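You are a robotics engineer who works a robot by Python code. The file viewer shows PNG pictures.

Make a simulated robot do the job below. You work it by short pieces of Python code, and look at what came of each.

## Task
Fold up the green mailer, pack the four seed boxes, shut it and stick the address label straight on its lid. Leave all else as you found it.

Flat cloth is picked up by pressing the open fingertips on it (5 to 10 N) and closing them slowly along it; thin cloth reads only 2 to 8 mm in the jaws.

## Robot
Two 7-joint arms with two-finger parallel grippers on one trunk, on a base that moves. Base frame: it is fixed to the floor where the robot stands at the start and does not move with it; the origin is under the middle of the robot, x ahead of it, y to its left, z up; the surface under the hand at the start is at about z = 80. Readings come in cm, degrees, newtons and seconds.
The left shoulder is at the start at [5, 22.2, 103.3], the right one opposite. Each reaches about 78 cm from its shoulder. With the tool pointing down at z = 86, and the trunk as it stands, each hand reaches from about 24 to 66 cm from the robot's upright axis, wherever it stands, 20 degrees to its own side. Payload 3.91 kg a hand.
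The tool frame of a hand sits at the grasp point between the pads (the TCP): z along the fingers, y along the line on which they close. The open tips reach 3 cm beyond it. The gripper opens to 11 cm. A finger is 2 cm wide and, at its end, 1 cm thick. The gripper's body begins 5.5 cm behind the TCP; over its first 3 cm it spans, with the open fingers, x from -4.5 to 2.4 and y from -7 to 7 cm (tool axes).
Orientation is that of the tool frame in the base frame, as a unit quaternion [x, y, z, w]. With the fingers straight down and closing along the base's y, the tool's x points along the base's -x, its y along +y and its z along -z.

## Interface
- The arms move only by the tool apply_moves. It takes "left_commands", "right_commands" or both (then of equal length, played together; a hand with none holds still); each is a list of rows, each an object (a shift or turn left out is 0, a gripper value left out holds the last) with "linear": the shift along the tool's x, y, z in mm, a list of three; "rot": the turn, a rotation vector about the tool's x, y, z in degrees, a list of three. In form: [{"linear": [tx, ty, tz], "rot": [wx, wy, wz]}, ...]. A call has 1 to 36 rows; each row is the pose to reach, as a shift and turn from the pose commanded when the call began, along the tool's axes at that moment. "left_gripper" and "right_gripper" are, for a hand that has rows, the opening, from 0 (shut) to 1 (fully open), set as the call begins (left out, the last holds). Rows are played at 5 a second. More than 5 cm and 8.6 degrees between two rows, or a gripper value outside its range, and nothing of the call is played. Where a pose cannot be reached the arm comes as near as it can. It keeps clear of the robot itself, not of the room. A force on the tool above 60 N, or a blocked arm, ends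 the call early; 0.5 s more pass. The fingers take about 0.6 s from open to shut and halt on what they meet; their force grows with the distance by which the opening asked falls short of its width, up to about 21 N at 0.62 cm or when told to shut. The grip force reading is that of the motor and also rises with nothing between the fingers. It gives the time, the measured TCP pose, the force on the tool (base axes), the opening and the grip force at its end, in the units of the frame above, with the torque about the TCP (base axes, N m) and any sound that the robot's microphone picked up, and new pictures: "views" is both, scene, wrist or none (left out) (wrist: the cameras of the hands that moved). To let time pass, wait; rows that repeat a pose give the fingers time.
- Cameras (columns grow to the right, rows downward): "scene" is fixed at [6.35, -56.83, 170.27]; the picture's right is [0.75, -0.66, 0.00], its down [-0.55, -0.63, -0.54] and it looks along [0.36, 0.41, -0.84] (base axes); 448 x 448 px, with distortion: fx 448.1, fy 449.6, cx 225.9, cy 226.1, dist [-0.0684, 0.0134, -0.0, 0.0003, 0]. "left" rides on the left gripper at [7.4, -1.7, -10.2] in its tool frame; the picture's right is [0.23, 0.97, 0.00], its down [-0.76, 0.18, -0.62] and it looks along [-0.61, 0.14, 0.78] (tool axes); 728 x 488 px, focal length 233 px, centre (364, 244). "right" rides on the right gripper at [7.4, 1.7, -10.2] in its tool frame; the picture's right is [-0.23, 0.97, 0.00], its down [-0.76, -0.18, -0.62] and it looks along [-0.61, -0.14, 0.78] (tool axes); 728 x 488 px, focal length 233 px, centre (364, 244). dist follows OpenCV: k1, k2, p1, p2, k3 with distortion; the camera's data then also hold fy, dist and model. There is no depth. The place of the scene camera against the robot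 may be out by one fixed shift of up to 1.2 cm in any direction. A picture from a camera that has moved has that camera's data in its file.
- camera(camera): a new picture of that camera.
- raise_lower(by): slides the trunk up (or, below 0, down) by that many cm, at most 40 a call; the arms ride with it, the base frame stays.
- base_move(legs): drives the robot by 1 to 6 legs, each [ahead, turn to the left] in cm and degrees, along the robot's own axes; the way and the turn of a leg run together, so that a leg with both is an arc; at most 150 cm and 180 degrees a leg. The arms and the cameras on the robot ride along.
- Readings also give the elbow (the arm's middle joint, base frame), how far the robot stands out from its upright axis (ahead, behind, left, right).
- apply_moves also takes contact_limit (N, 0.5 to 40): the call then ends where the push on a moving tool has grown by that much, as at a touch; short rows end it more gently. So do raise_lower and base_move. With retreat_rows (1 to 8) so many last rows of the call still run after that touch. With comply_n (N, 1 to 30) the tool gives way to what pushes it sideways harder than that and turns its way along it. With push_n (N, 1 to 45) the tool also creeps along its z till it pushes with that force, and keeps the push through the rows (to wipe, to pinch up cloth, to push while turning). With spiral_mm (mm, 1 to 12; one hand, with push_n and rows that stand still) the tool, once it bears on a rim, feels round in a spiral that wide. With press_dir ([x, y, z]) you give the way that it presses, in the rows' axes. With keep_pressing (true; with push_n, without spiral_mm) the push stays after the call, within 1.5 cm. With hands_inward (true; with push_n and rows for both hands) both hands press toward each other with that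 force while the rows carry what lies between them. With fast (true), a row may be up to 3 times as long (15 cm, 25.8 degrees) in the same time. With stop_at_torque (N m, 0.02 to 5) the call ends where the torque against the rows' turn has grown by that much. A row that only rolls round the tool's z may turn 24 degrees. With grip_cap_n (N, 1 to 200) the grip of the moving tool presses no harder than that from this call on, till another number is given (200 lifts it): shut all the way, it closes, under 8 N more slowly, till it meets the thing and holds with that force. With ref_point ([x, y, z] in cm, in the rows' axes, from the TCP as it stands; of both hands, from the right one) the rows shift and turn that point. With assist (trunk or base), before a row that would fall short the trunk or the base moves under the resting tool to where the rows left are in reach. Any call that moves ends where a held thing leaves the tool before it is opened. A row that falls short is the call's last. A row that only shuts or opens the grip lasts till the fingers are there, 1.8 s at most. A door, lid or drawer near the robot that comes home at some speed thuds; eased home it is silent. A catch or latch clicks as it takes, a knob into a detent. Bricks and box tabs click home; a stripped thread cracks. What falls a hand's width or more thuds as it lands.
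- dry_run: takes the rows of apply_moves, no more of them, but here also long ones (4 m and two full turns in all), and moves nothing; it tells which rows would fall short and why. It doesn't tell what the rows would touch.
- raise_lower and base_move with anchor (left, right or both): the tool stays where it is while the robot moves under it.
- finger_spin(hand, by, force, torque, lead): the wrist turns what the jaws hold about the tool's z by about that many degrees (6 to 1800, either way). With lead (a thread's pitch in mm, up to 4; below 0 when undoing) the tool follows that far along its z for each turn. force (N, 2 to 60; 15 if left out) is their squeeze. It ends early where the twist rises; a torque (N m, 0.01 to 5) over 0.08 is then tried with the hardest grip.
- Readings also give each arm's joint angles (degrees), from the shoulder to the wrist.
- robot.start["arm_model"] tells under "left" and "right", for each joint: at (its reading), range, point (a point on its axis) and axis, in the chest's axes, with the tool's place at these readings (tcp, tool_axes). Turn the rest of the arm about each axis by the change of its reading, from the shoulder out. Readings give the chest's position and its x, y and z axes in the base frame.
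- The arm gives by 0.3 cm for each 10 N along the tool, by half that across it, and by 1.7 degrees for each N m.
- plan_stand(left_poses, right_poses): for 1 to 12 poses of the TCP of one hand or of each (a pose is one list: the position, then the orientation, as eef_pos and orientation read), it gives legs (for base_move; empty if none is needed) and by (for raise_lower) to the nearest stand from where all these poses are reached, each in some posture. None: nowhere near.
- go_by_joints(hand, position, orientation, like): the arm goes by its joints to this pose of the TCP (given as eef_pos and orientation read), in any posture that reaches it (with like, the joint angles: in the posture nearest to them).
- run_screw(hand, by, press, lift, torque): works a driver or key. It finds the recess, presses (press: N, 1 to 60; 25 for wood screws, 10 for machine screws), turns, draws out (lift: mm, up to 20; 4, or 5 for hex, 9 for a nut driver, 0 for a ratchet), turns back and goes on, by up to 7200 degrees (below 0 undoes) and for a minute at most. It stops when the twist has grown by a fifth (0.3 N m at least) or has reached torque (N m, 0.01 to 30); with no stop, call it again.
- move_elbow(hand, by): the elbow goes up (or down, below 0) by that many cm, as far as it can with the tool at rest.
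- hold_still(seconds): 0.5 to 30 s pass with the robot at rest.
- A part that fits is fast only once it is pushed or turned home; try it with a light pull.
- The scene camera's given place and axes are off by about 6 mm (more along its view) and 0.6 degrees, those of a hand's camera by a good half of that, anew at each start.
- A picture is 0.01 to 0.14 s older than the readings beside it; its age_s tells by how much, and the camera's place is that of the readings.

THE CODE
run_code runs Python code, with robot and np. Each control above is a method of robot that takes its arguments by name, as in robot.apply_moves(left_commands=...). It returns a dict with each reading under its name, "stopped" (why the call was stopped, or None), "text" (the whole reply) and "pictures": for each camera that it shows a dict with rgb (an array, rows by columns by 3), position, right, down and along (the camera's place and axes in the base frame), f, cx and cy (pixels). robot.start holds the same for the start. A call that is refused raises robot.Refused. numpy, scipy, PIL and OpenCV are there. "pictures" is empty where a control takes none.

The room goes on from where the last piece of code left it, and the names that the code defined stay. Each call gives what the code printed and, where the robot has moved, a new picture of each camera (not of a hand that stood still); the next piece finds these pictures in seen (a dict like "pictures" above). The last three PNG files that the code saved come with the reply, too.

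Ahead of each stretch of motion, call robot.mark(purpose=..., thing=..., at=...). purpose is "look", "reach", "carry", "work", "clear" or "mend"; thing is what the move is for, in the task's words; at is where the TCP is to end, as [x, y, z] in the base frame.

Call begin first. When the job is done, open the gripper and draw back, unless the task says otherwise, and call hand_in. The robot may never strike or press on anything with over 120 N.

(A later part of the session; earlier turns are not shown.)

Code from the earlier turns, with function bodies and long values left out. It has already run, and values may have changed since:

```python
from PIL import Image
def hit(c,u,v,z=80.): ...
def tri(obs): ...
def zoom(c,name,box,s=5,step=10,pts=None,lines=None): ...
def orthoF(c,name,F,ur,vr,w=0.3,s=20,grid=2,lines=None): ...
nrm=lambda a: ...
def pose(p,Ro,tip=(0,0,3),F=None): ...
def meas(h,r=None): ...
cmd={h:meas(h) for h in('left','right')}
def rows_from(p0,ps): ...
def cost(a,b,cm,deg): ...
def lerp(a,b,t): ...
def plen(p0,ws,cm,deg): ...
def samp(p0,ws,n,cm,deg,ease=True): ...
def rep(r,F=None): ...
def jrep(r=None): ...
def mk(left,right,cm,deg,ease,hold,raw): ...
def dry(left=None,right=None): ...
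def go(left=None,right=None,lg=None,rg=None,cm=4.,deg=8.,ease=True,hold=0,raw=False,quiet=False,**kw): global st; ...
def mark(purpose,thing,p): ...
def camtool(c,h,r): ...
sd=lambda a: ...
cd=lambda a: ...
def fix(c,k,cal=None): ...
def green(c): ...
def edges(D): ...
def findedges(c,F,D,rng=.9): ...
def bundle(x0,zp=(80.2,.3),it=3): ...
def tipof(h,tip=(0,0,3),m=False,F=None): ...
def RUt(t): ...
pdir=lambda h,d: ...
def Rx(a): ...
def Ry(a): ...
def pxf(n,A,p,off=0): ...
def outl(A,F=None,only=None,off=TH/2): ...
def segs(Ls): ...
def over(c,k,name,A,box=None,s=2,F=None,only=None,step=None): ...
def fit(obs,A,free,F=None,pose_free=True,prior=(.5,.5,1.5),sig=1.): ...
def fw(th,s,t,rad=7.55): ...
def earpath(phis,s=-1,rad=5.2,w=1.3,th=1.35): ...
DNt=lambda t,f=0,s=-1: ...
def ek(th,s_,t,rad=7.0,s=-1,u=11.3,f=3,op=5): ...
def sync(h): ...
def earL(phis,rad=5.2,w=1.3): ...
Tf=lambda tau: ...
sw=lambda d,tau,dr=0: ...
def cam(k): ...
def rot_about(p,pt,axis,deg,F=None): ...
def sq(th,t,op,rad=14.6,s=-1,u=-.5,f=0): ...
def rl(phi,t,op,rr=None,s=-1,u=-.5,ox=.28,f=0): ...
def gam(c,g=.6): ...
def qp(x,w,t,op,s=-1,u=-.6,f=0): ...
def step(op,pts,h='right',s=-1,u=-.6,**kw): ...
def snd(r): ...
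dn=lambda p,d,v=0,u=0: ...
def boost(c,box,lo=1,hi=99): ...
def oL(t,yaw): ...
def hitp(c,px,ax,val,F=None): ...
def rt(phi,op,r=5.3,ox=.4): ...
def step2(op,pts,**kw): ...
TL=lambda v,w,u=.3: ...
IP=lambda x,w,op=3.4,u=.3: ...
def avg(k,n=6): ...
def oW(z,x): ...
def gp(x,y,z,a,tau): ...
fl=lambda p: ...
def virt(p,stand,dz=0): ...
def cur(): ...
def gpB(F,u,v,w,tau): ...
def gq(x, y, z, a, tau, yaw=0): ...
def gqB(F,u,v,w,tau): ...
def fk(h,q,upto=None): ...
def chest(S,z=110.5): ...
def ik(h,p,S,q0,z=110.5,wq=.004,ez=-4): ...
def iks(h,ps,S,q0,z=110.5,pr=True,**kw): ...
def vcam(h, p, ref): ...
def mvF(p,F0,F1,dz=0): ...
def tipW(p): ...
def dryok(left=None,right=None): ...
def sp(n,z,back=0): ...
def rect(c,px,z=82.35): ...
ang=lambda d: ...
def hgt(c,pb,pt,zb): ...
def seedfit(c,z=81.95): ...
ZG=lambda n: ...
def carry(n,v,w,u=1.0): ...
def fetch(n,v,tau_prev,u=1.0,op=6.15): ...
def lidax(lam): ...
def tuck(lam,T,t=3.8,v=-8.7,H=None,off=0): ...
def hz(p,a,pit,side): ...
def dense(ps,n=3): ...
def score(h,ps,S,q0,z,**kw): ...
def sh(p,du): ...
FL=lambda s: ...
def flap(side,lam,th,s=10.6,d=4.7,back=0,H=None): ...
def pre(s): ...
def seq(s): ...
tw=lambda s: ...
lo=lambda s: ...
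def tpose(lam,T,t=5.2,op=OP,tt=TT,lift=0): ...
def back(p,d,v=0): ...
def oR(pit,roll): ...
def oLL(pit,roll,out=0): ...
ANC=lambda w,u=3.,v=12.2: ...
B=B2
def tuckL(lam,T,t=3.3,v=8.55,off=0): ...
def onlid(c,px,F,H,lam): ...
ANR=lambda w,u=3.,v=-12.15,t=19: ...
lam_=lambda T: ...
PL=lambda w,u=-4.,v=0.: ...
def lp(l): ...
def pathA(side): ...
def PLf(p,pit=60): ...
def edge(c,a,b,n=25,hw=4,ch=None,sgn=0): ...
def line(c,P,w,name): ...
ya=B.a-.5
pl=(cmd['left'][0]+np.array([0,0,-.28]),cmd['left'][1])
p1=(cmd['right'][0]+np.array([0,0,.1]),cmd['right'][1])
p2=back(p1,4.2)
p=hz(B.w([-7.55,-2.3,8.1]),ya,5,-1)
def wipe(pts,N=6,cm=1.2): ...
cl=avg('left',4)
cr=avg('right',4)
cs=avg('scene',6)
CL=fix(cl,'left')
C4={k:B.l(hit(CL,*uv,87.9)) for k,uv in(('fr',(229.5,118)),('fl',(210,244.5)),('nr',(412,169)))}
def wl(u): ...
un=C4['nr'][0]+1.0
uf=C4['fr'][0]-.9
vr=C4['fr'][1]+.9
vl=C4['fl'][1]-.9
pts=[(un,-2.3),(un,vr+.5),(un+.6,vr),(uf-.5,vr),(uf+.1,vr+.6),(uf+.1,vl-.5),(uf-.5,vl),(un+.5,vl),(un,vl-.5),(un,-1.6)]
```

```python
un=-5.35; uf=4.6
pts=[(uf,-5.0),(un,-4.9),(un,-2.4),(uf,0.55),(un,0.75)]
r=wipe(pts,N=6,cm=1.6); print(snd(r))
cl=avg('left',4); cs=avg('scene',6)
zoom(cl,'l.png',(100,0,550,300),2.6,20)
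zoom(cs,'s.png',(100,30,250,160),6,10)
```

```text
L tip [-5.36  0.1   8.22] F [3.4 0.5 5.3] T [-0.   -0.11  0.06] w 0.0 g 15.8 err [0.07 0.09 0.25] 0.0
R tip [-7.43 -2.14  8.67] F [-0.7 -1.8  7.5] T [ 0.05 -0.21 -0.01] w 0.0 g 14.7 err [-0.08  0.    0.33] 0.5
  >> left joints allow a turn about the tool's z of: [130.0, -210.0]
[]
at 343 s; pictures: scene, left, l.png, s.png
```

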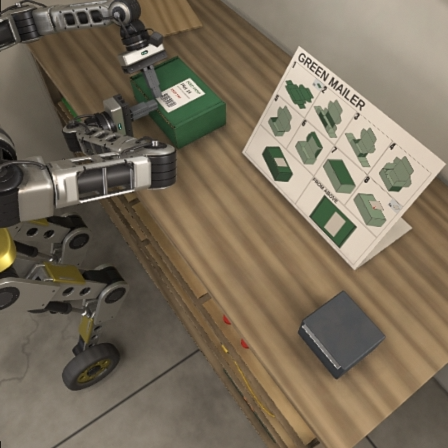

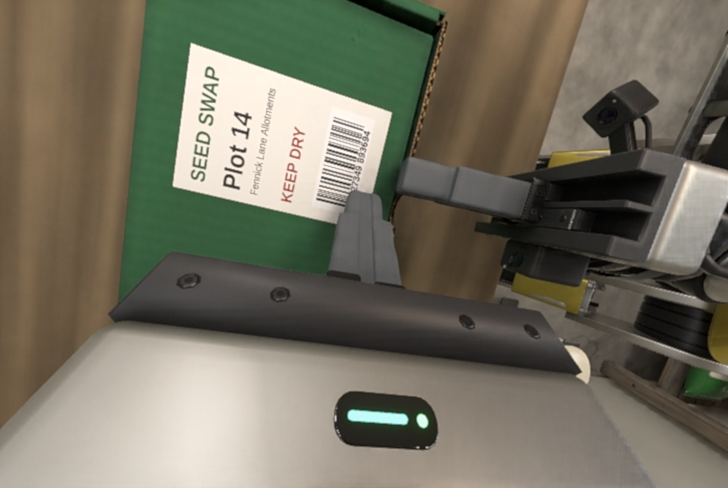

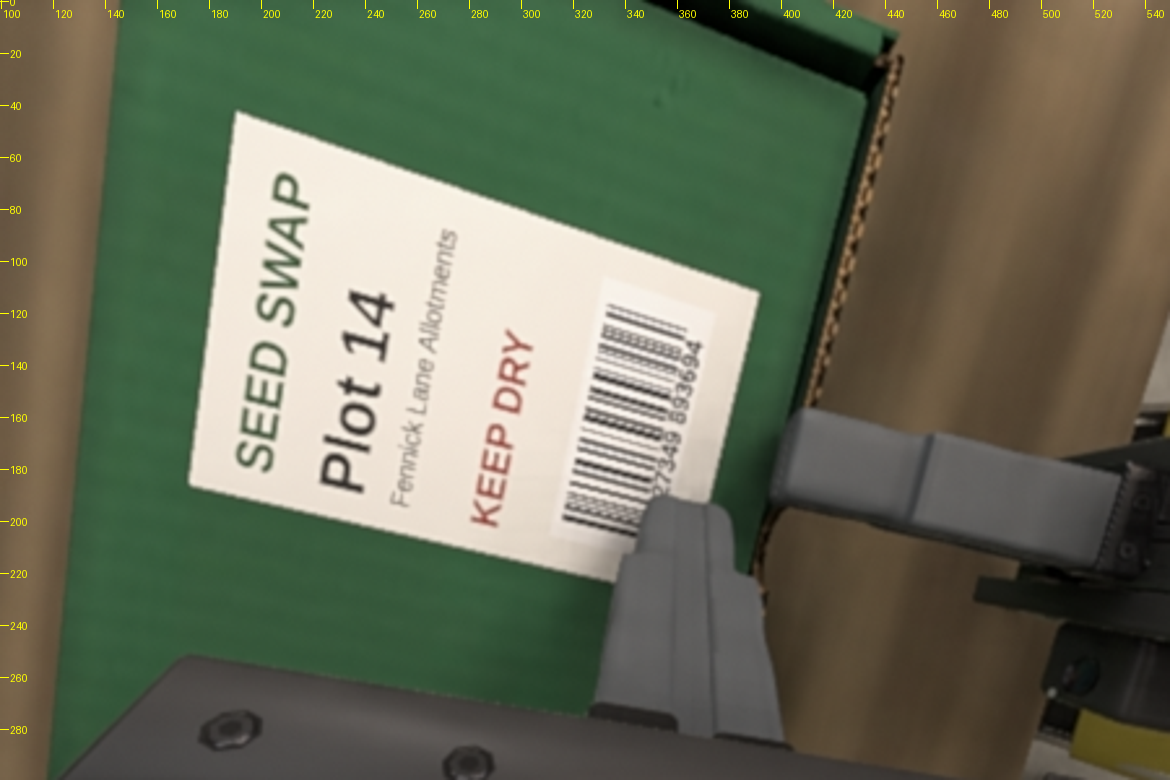

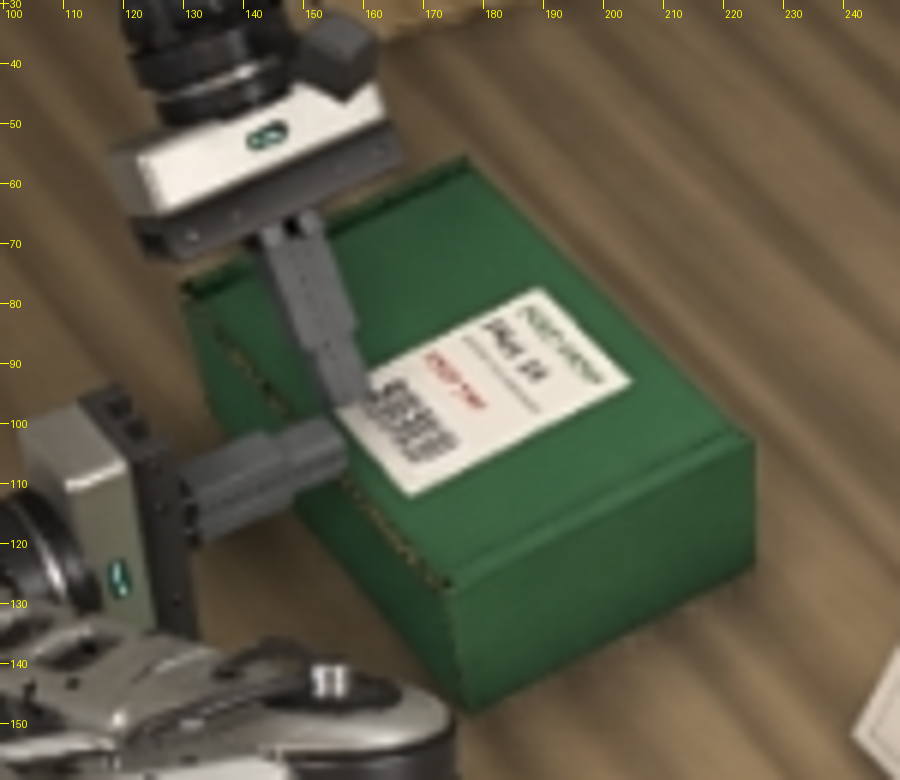

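```python
l1=[PLf([-5.0,1.2,9.6]),PLf([-3.5,5,13.5])]; r1=[hz(B.w([-7.8,-2.2,10.2]),ya,6,-1),hz(B.w([-10,-2.3,14.5]),ya,13,-1)]
l2=[PLf([-2.5,17,23])]; r2=[hz(B.w([-13,-2.5,23]),ya,32,-1)]
if dryok(left=l1+l2,right=r1+r2):
    mark('clear','mailer',l2[-1])
    r=go(left=l1,right=r1,cm=2.,ease=False,quiet=True); print(snd(r))
    if not r['stopped']: r=go(left=l2,right=r2,lg=11,rg=11,cm=3.5); print(snd(r))
cl=avg('left',4); cs=avg('scene',6); cr=avg('right',4)
zoom(cl,'l.png',(200,0,550,260),3.2,20)
zoom(cs,'s.png',(100,30,250,160),6,10)
zoom(cr,'r.png',(300,0,728,330),2.6,20)
```

```text
[]
L tip [-2.41 16.29 23.36] F [0.4 0.4 0. ] T [0.01 0.03 0.02] w 10.99 g 0.0 err [ 0.12  0.07 -0.09] 0.5
R tip [-12.95  -2.5   22.96] F [-0.4 -0.7 -0.6] T [-0.01  0.03 -0.01] w 11.0 g 0.1 err [ 0.05 -0.01 -0.04] 0.3
  >> left joints allow a turn about the tool's z of: [110.0, -230.0] | right joints allow a turn about the tool's z of: [160.0, -210.0]
[]
at 346 s; pictures: scene, right, left, l.png, s.png, r.png
```

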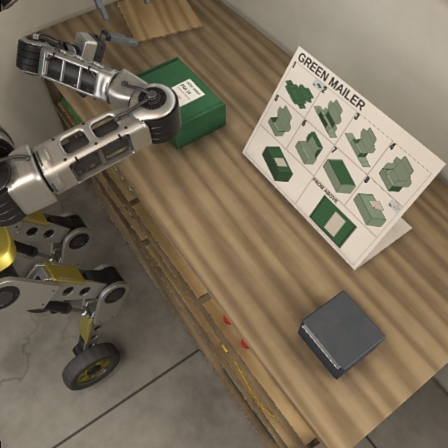

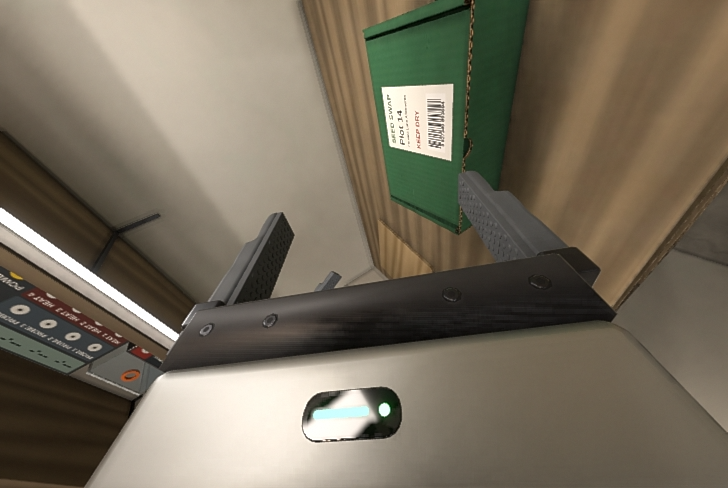

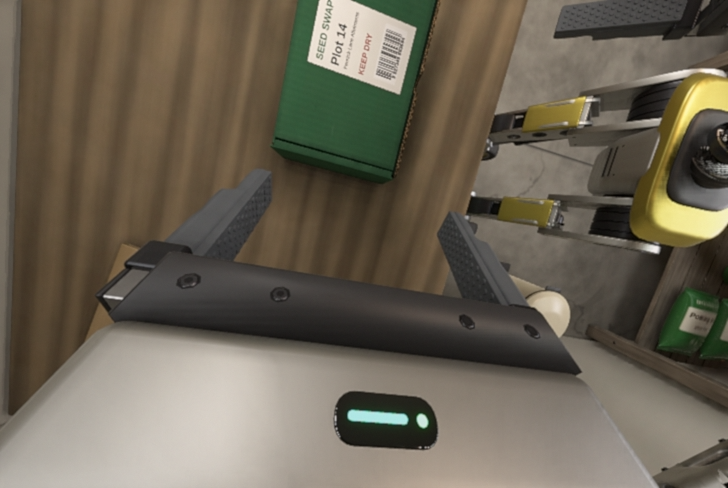

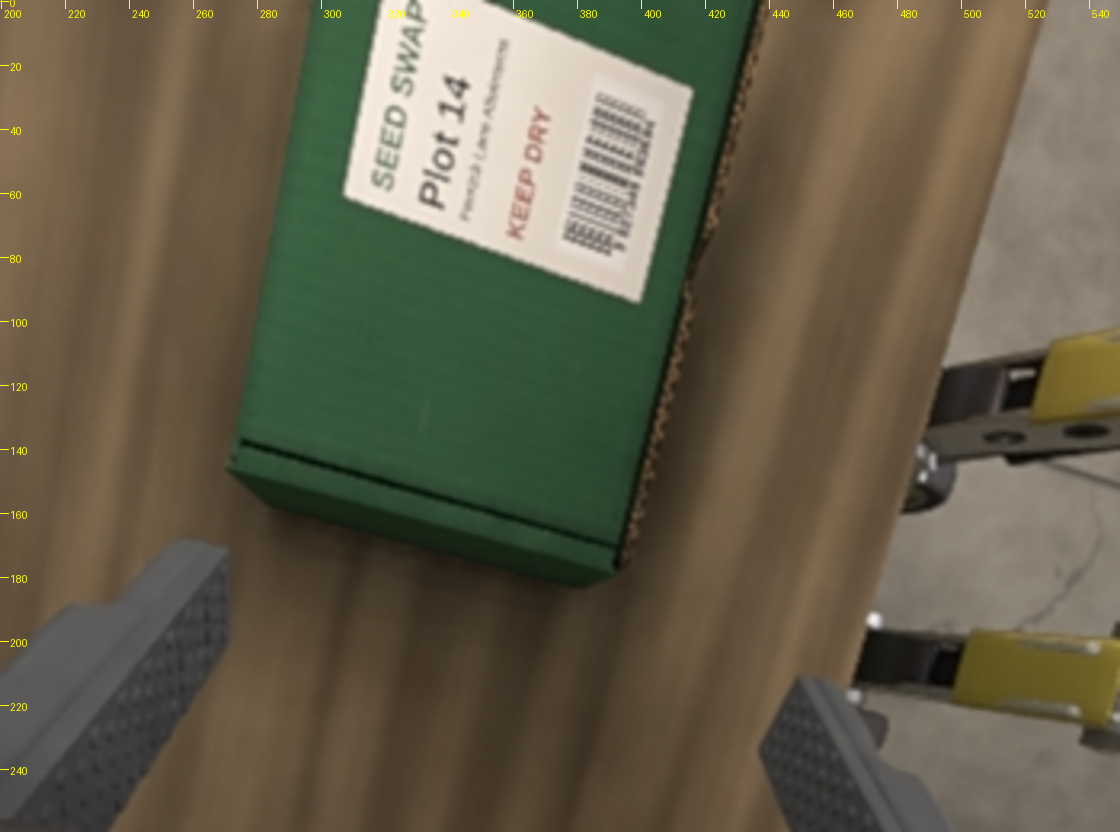

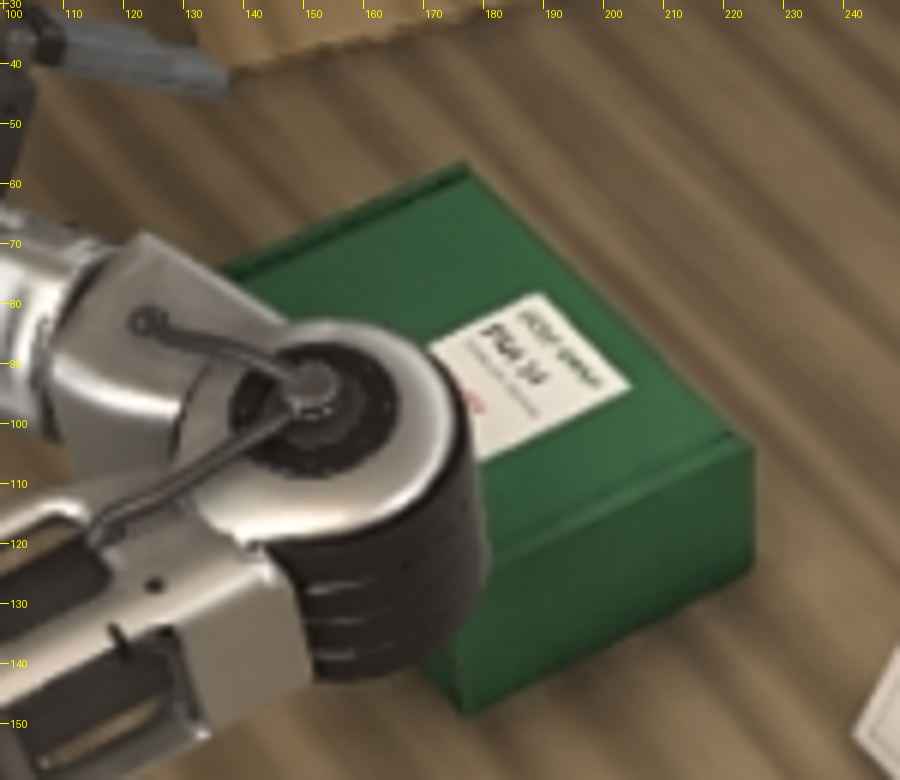

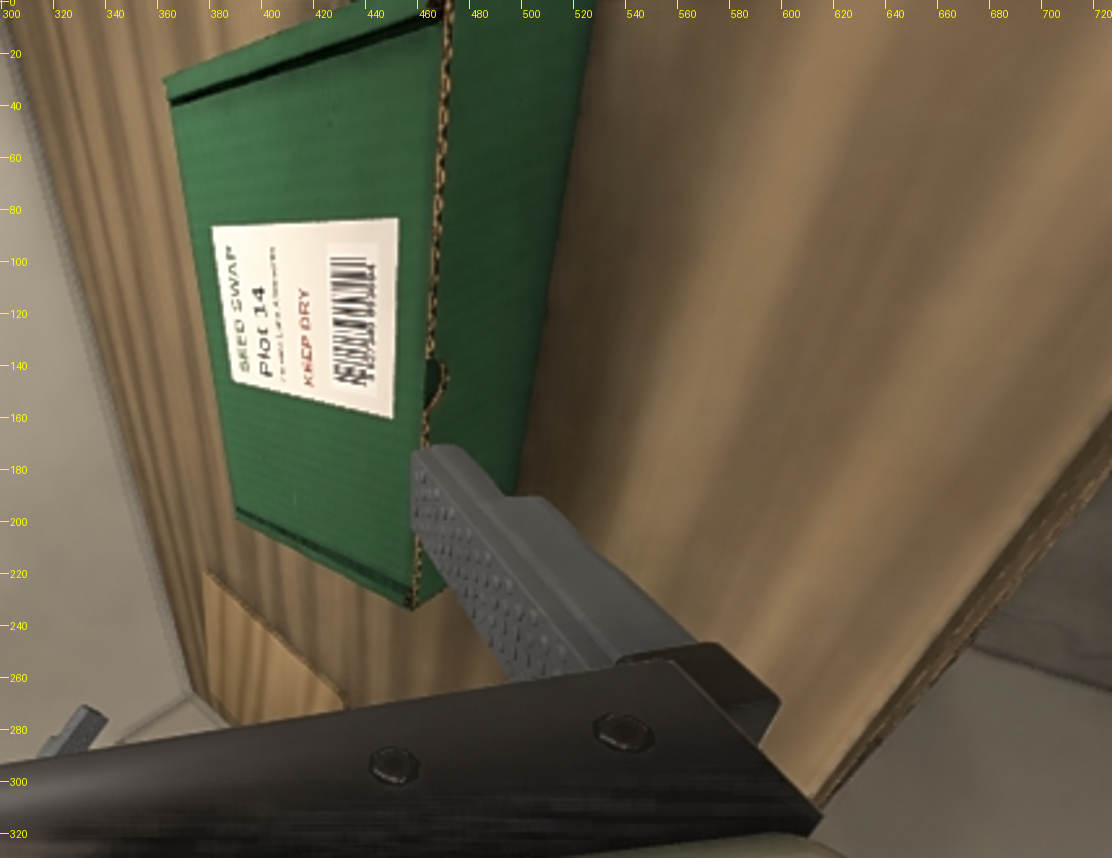

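```python
st=robot.hold_still(seconds=3); print(snd(st))
cl=avg('left',4); cr=avg('right',4); cs=avg('scene',6); CL=fix(cl,'left'); CRf=fix(cr,'right')
for k,a,b in(('fl',(306.7,60.5),(389,146)),('nl',(399.5,94),(450.3,160)),('nr',(416,27.5),(452.7,83))):
    X,e=tri([(CL,*a),(CRf,*b)]); print(k,B.l(X).round(2),e)
line(CL,edge(CL,(306.7,60.5),(399.5,94)),7.9,'label left')
line(CL,edge(CL,(416,27.5),(399.5,94)),7.9,'label near')
line(CL,edge(CL,(297,2),(273.5,136),ch=[1,-1,0]),8.0,'hinge')
line(CL,edge(CL,(276,136.5),(392,170),hw=2,sgn=-1),7.9,'lid left')
s0=np.asarray(robot.start['pictures']['scene']['rgb']).astype('uint8')
Image.fromarray(np.hstack([s0,cs['rgb'].astype('uint8')])).resize((1344,672),Image.BICUBIC).save('cmp.png')
orthoF(CRf,'top.png',B,(-11,11),(-14,14),w=7.92,s=30)
```

```text
[]
fl [5.48 1.27 7.99] [array([0.4, 0.9]), array([-0.5, -0.4])]
nl [-5.96  1.63  7.56] [array([0.1, 0.4]), array([-0.3, -0.3])]
nr [-6.25 -5.98  7.53] [array([0.1, 0.6]), array([-0.4, -0.4])]
label left mid [-0.02  1.45] angle -3.15 rms 0.011
label near mid [-6.06 -2.06] angle -2.21 rms 0.009
hinge mid [7.75 2.78] angle -2.08 rms 0.004
lid left mid [ 0.55 10.41] angle -2.03 rms 0.008
at 349 s; pictures: scene, cmp.png, top.png
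```

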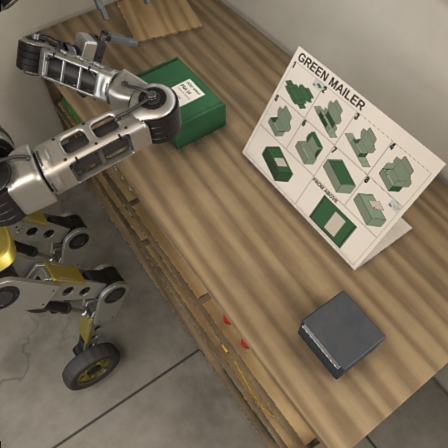

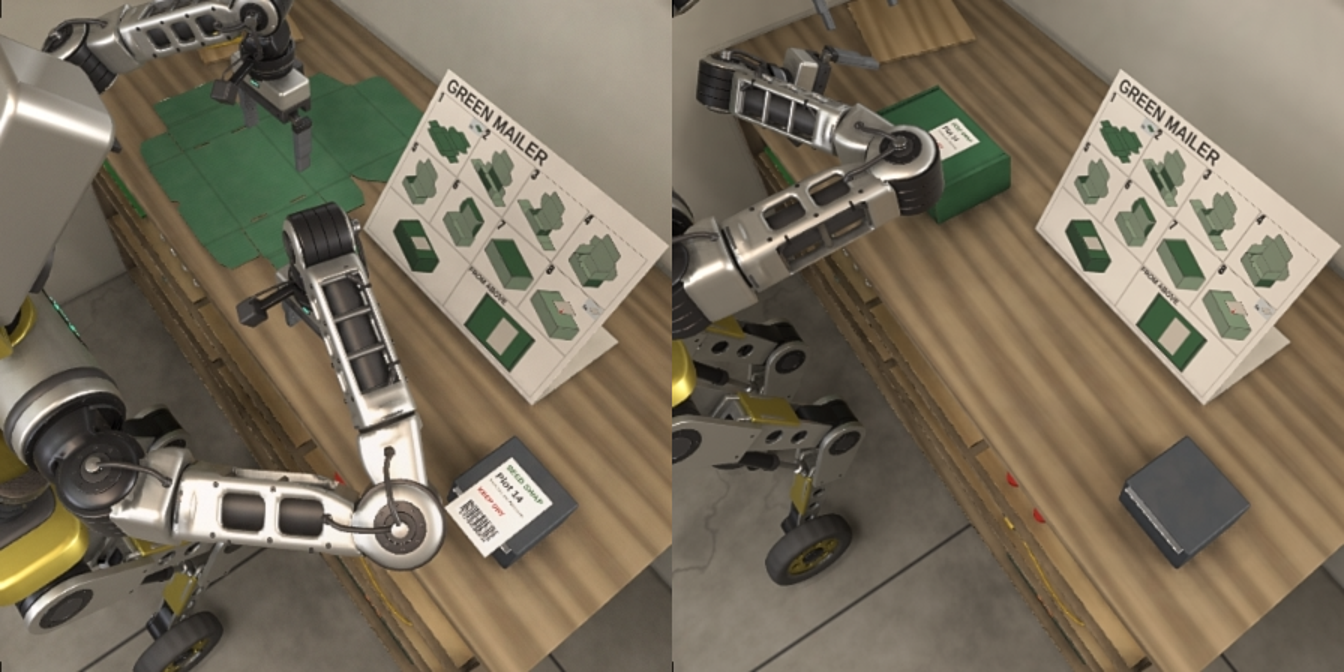

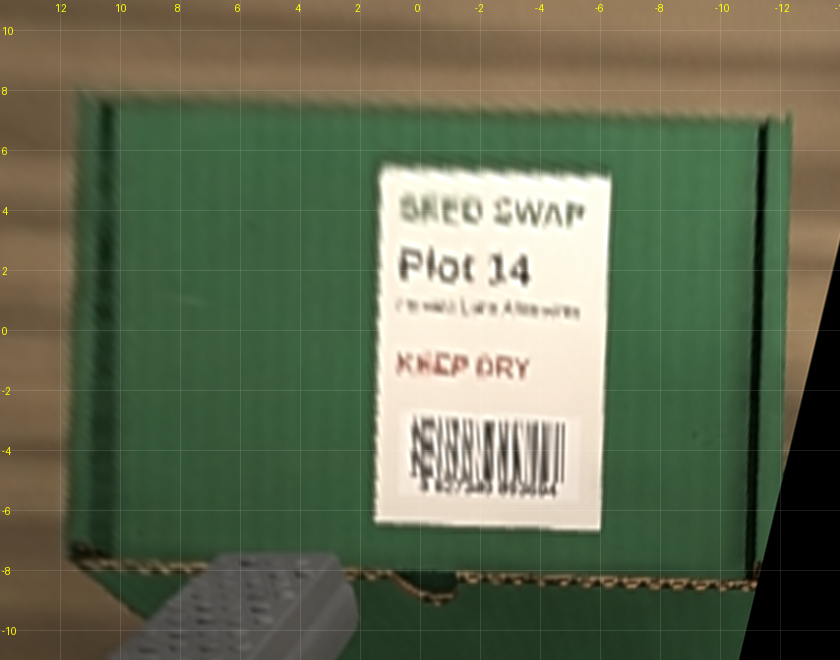

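Request:
hand_in()

```text
Handed in.
```

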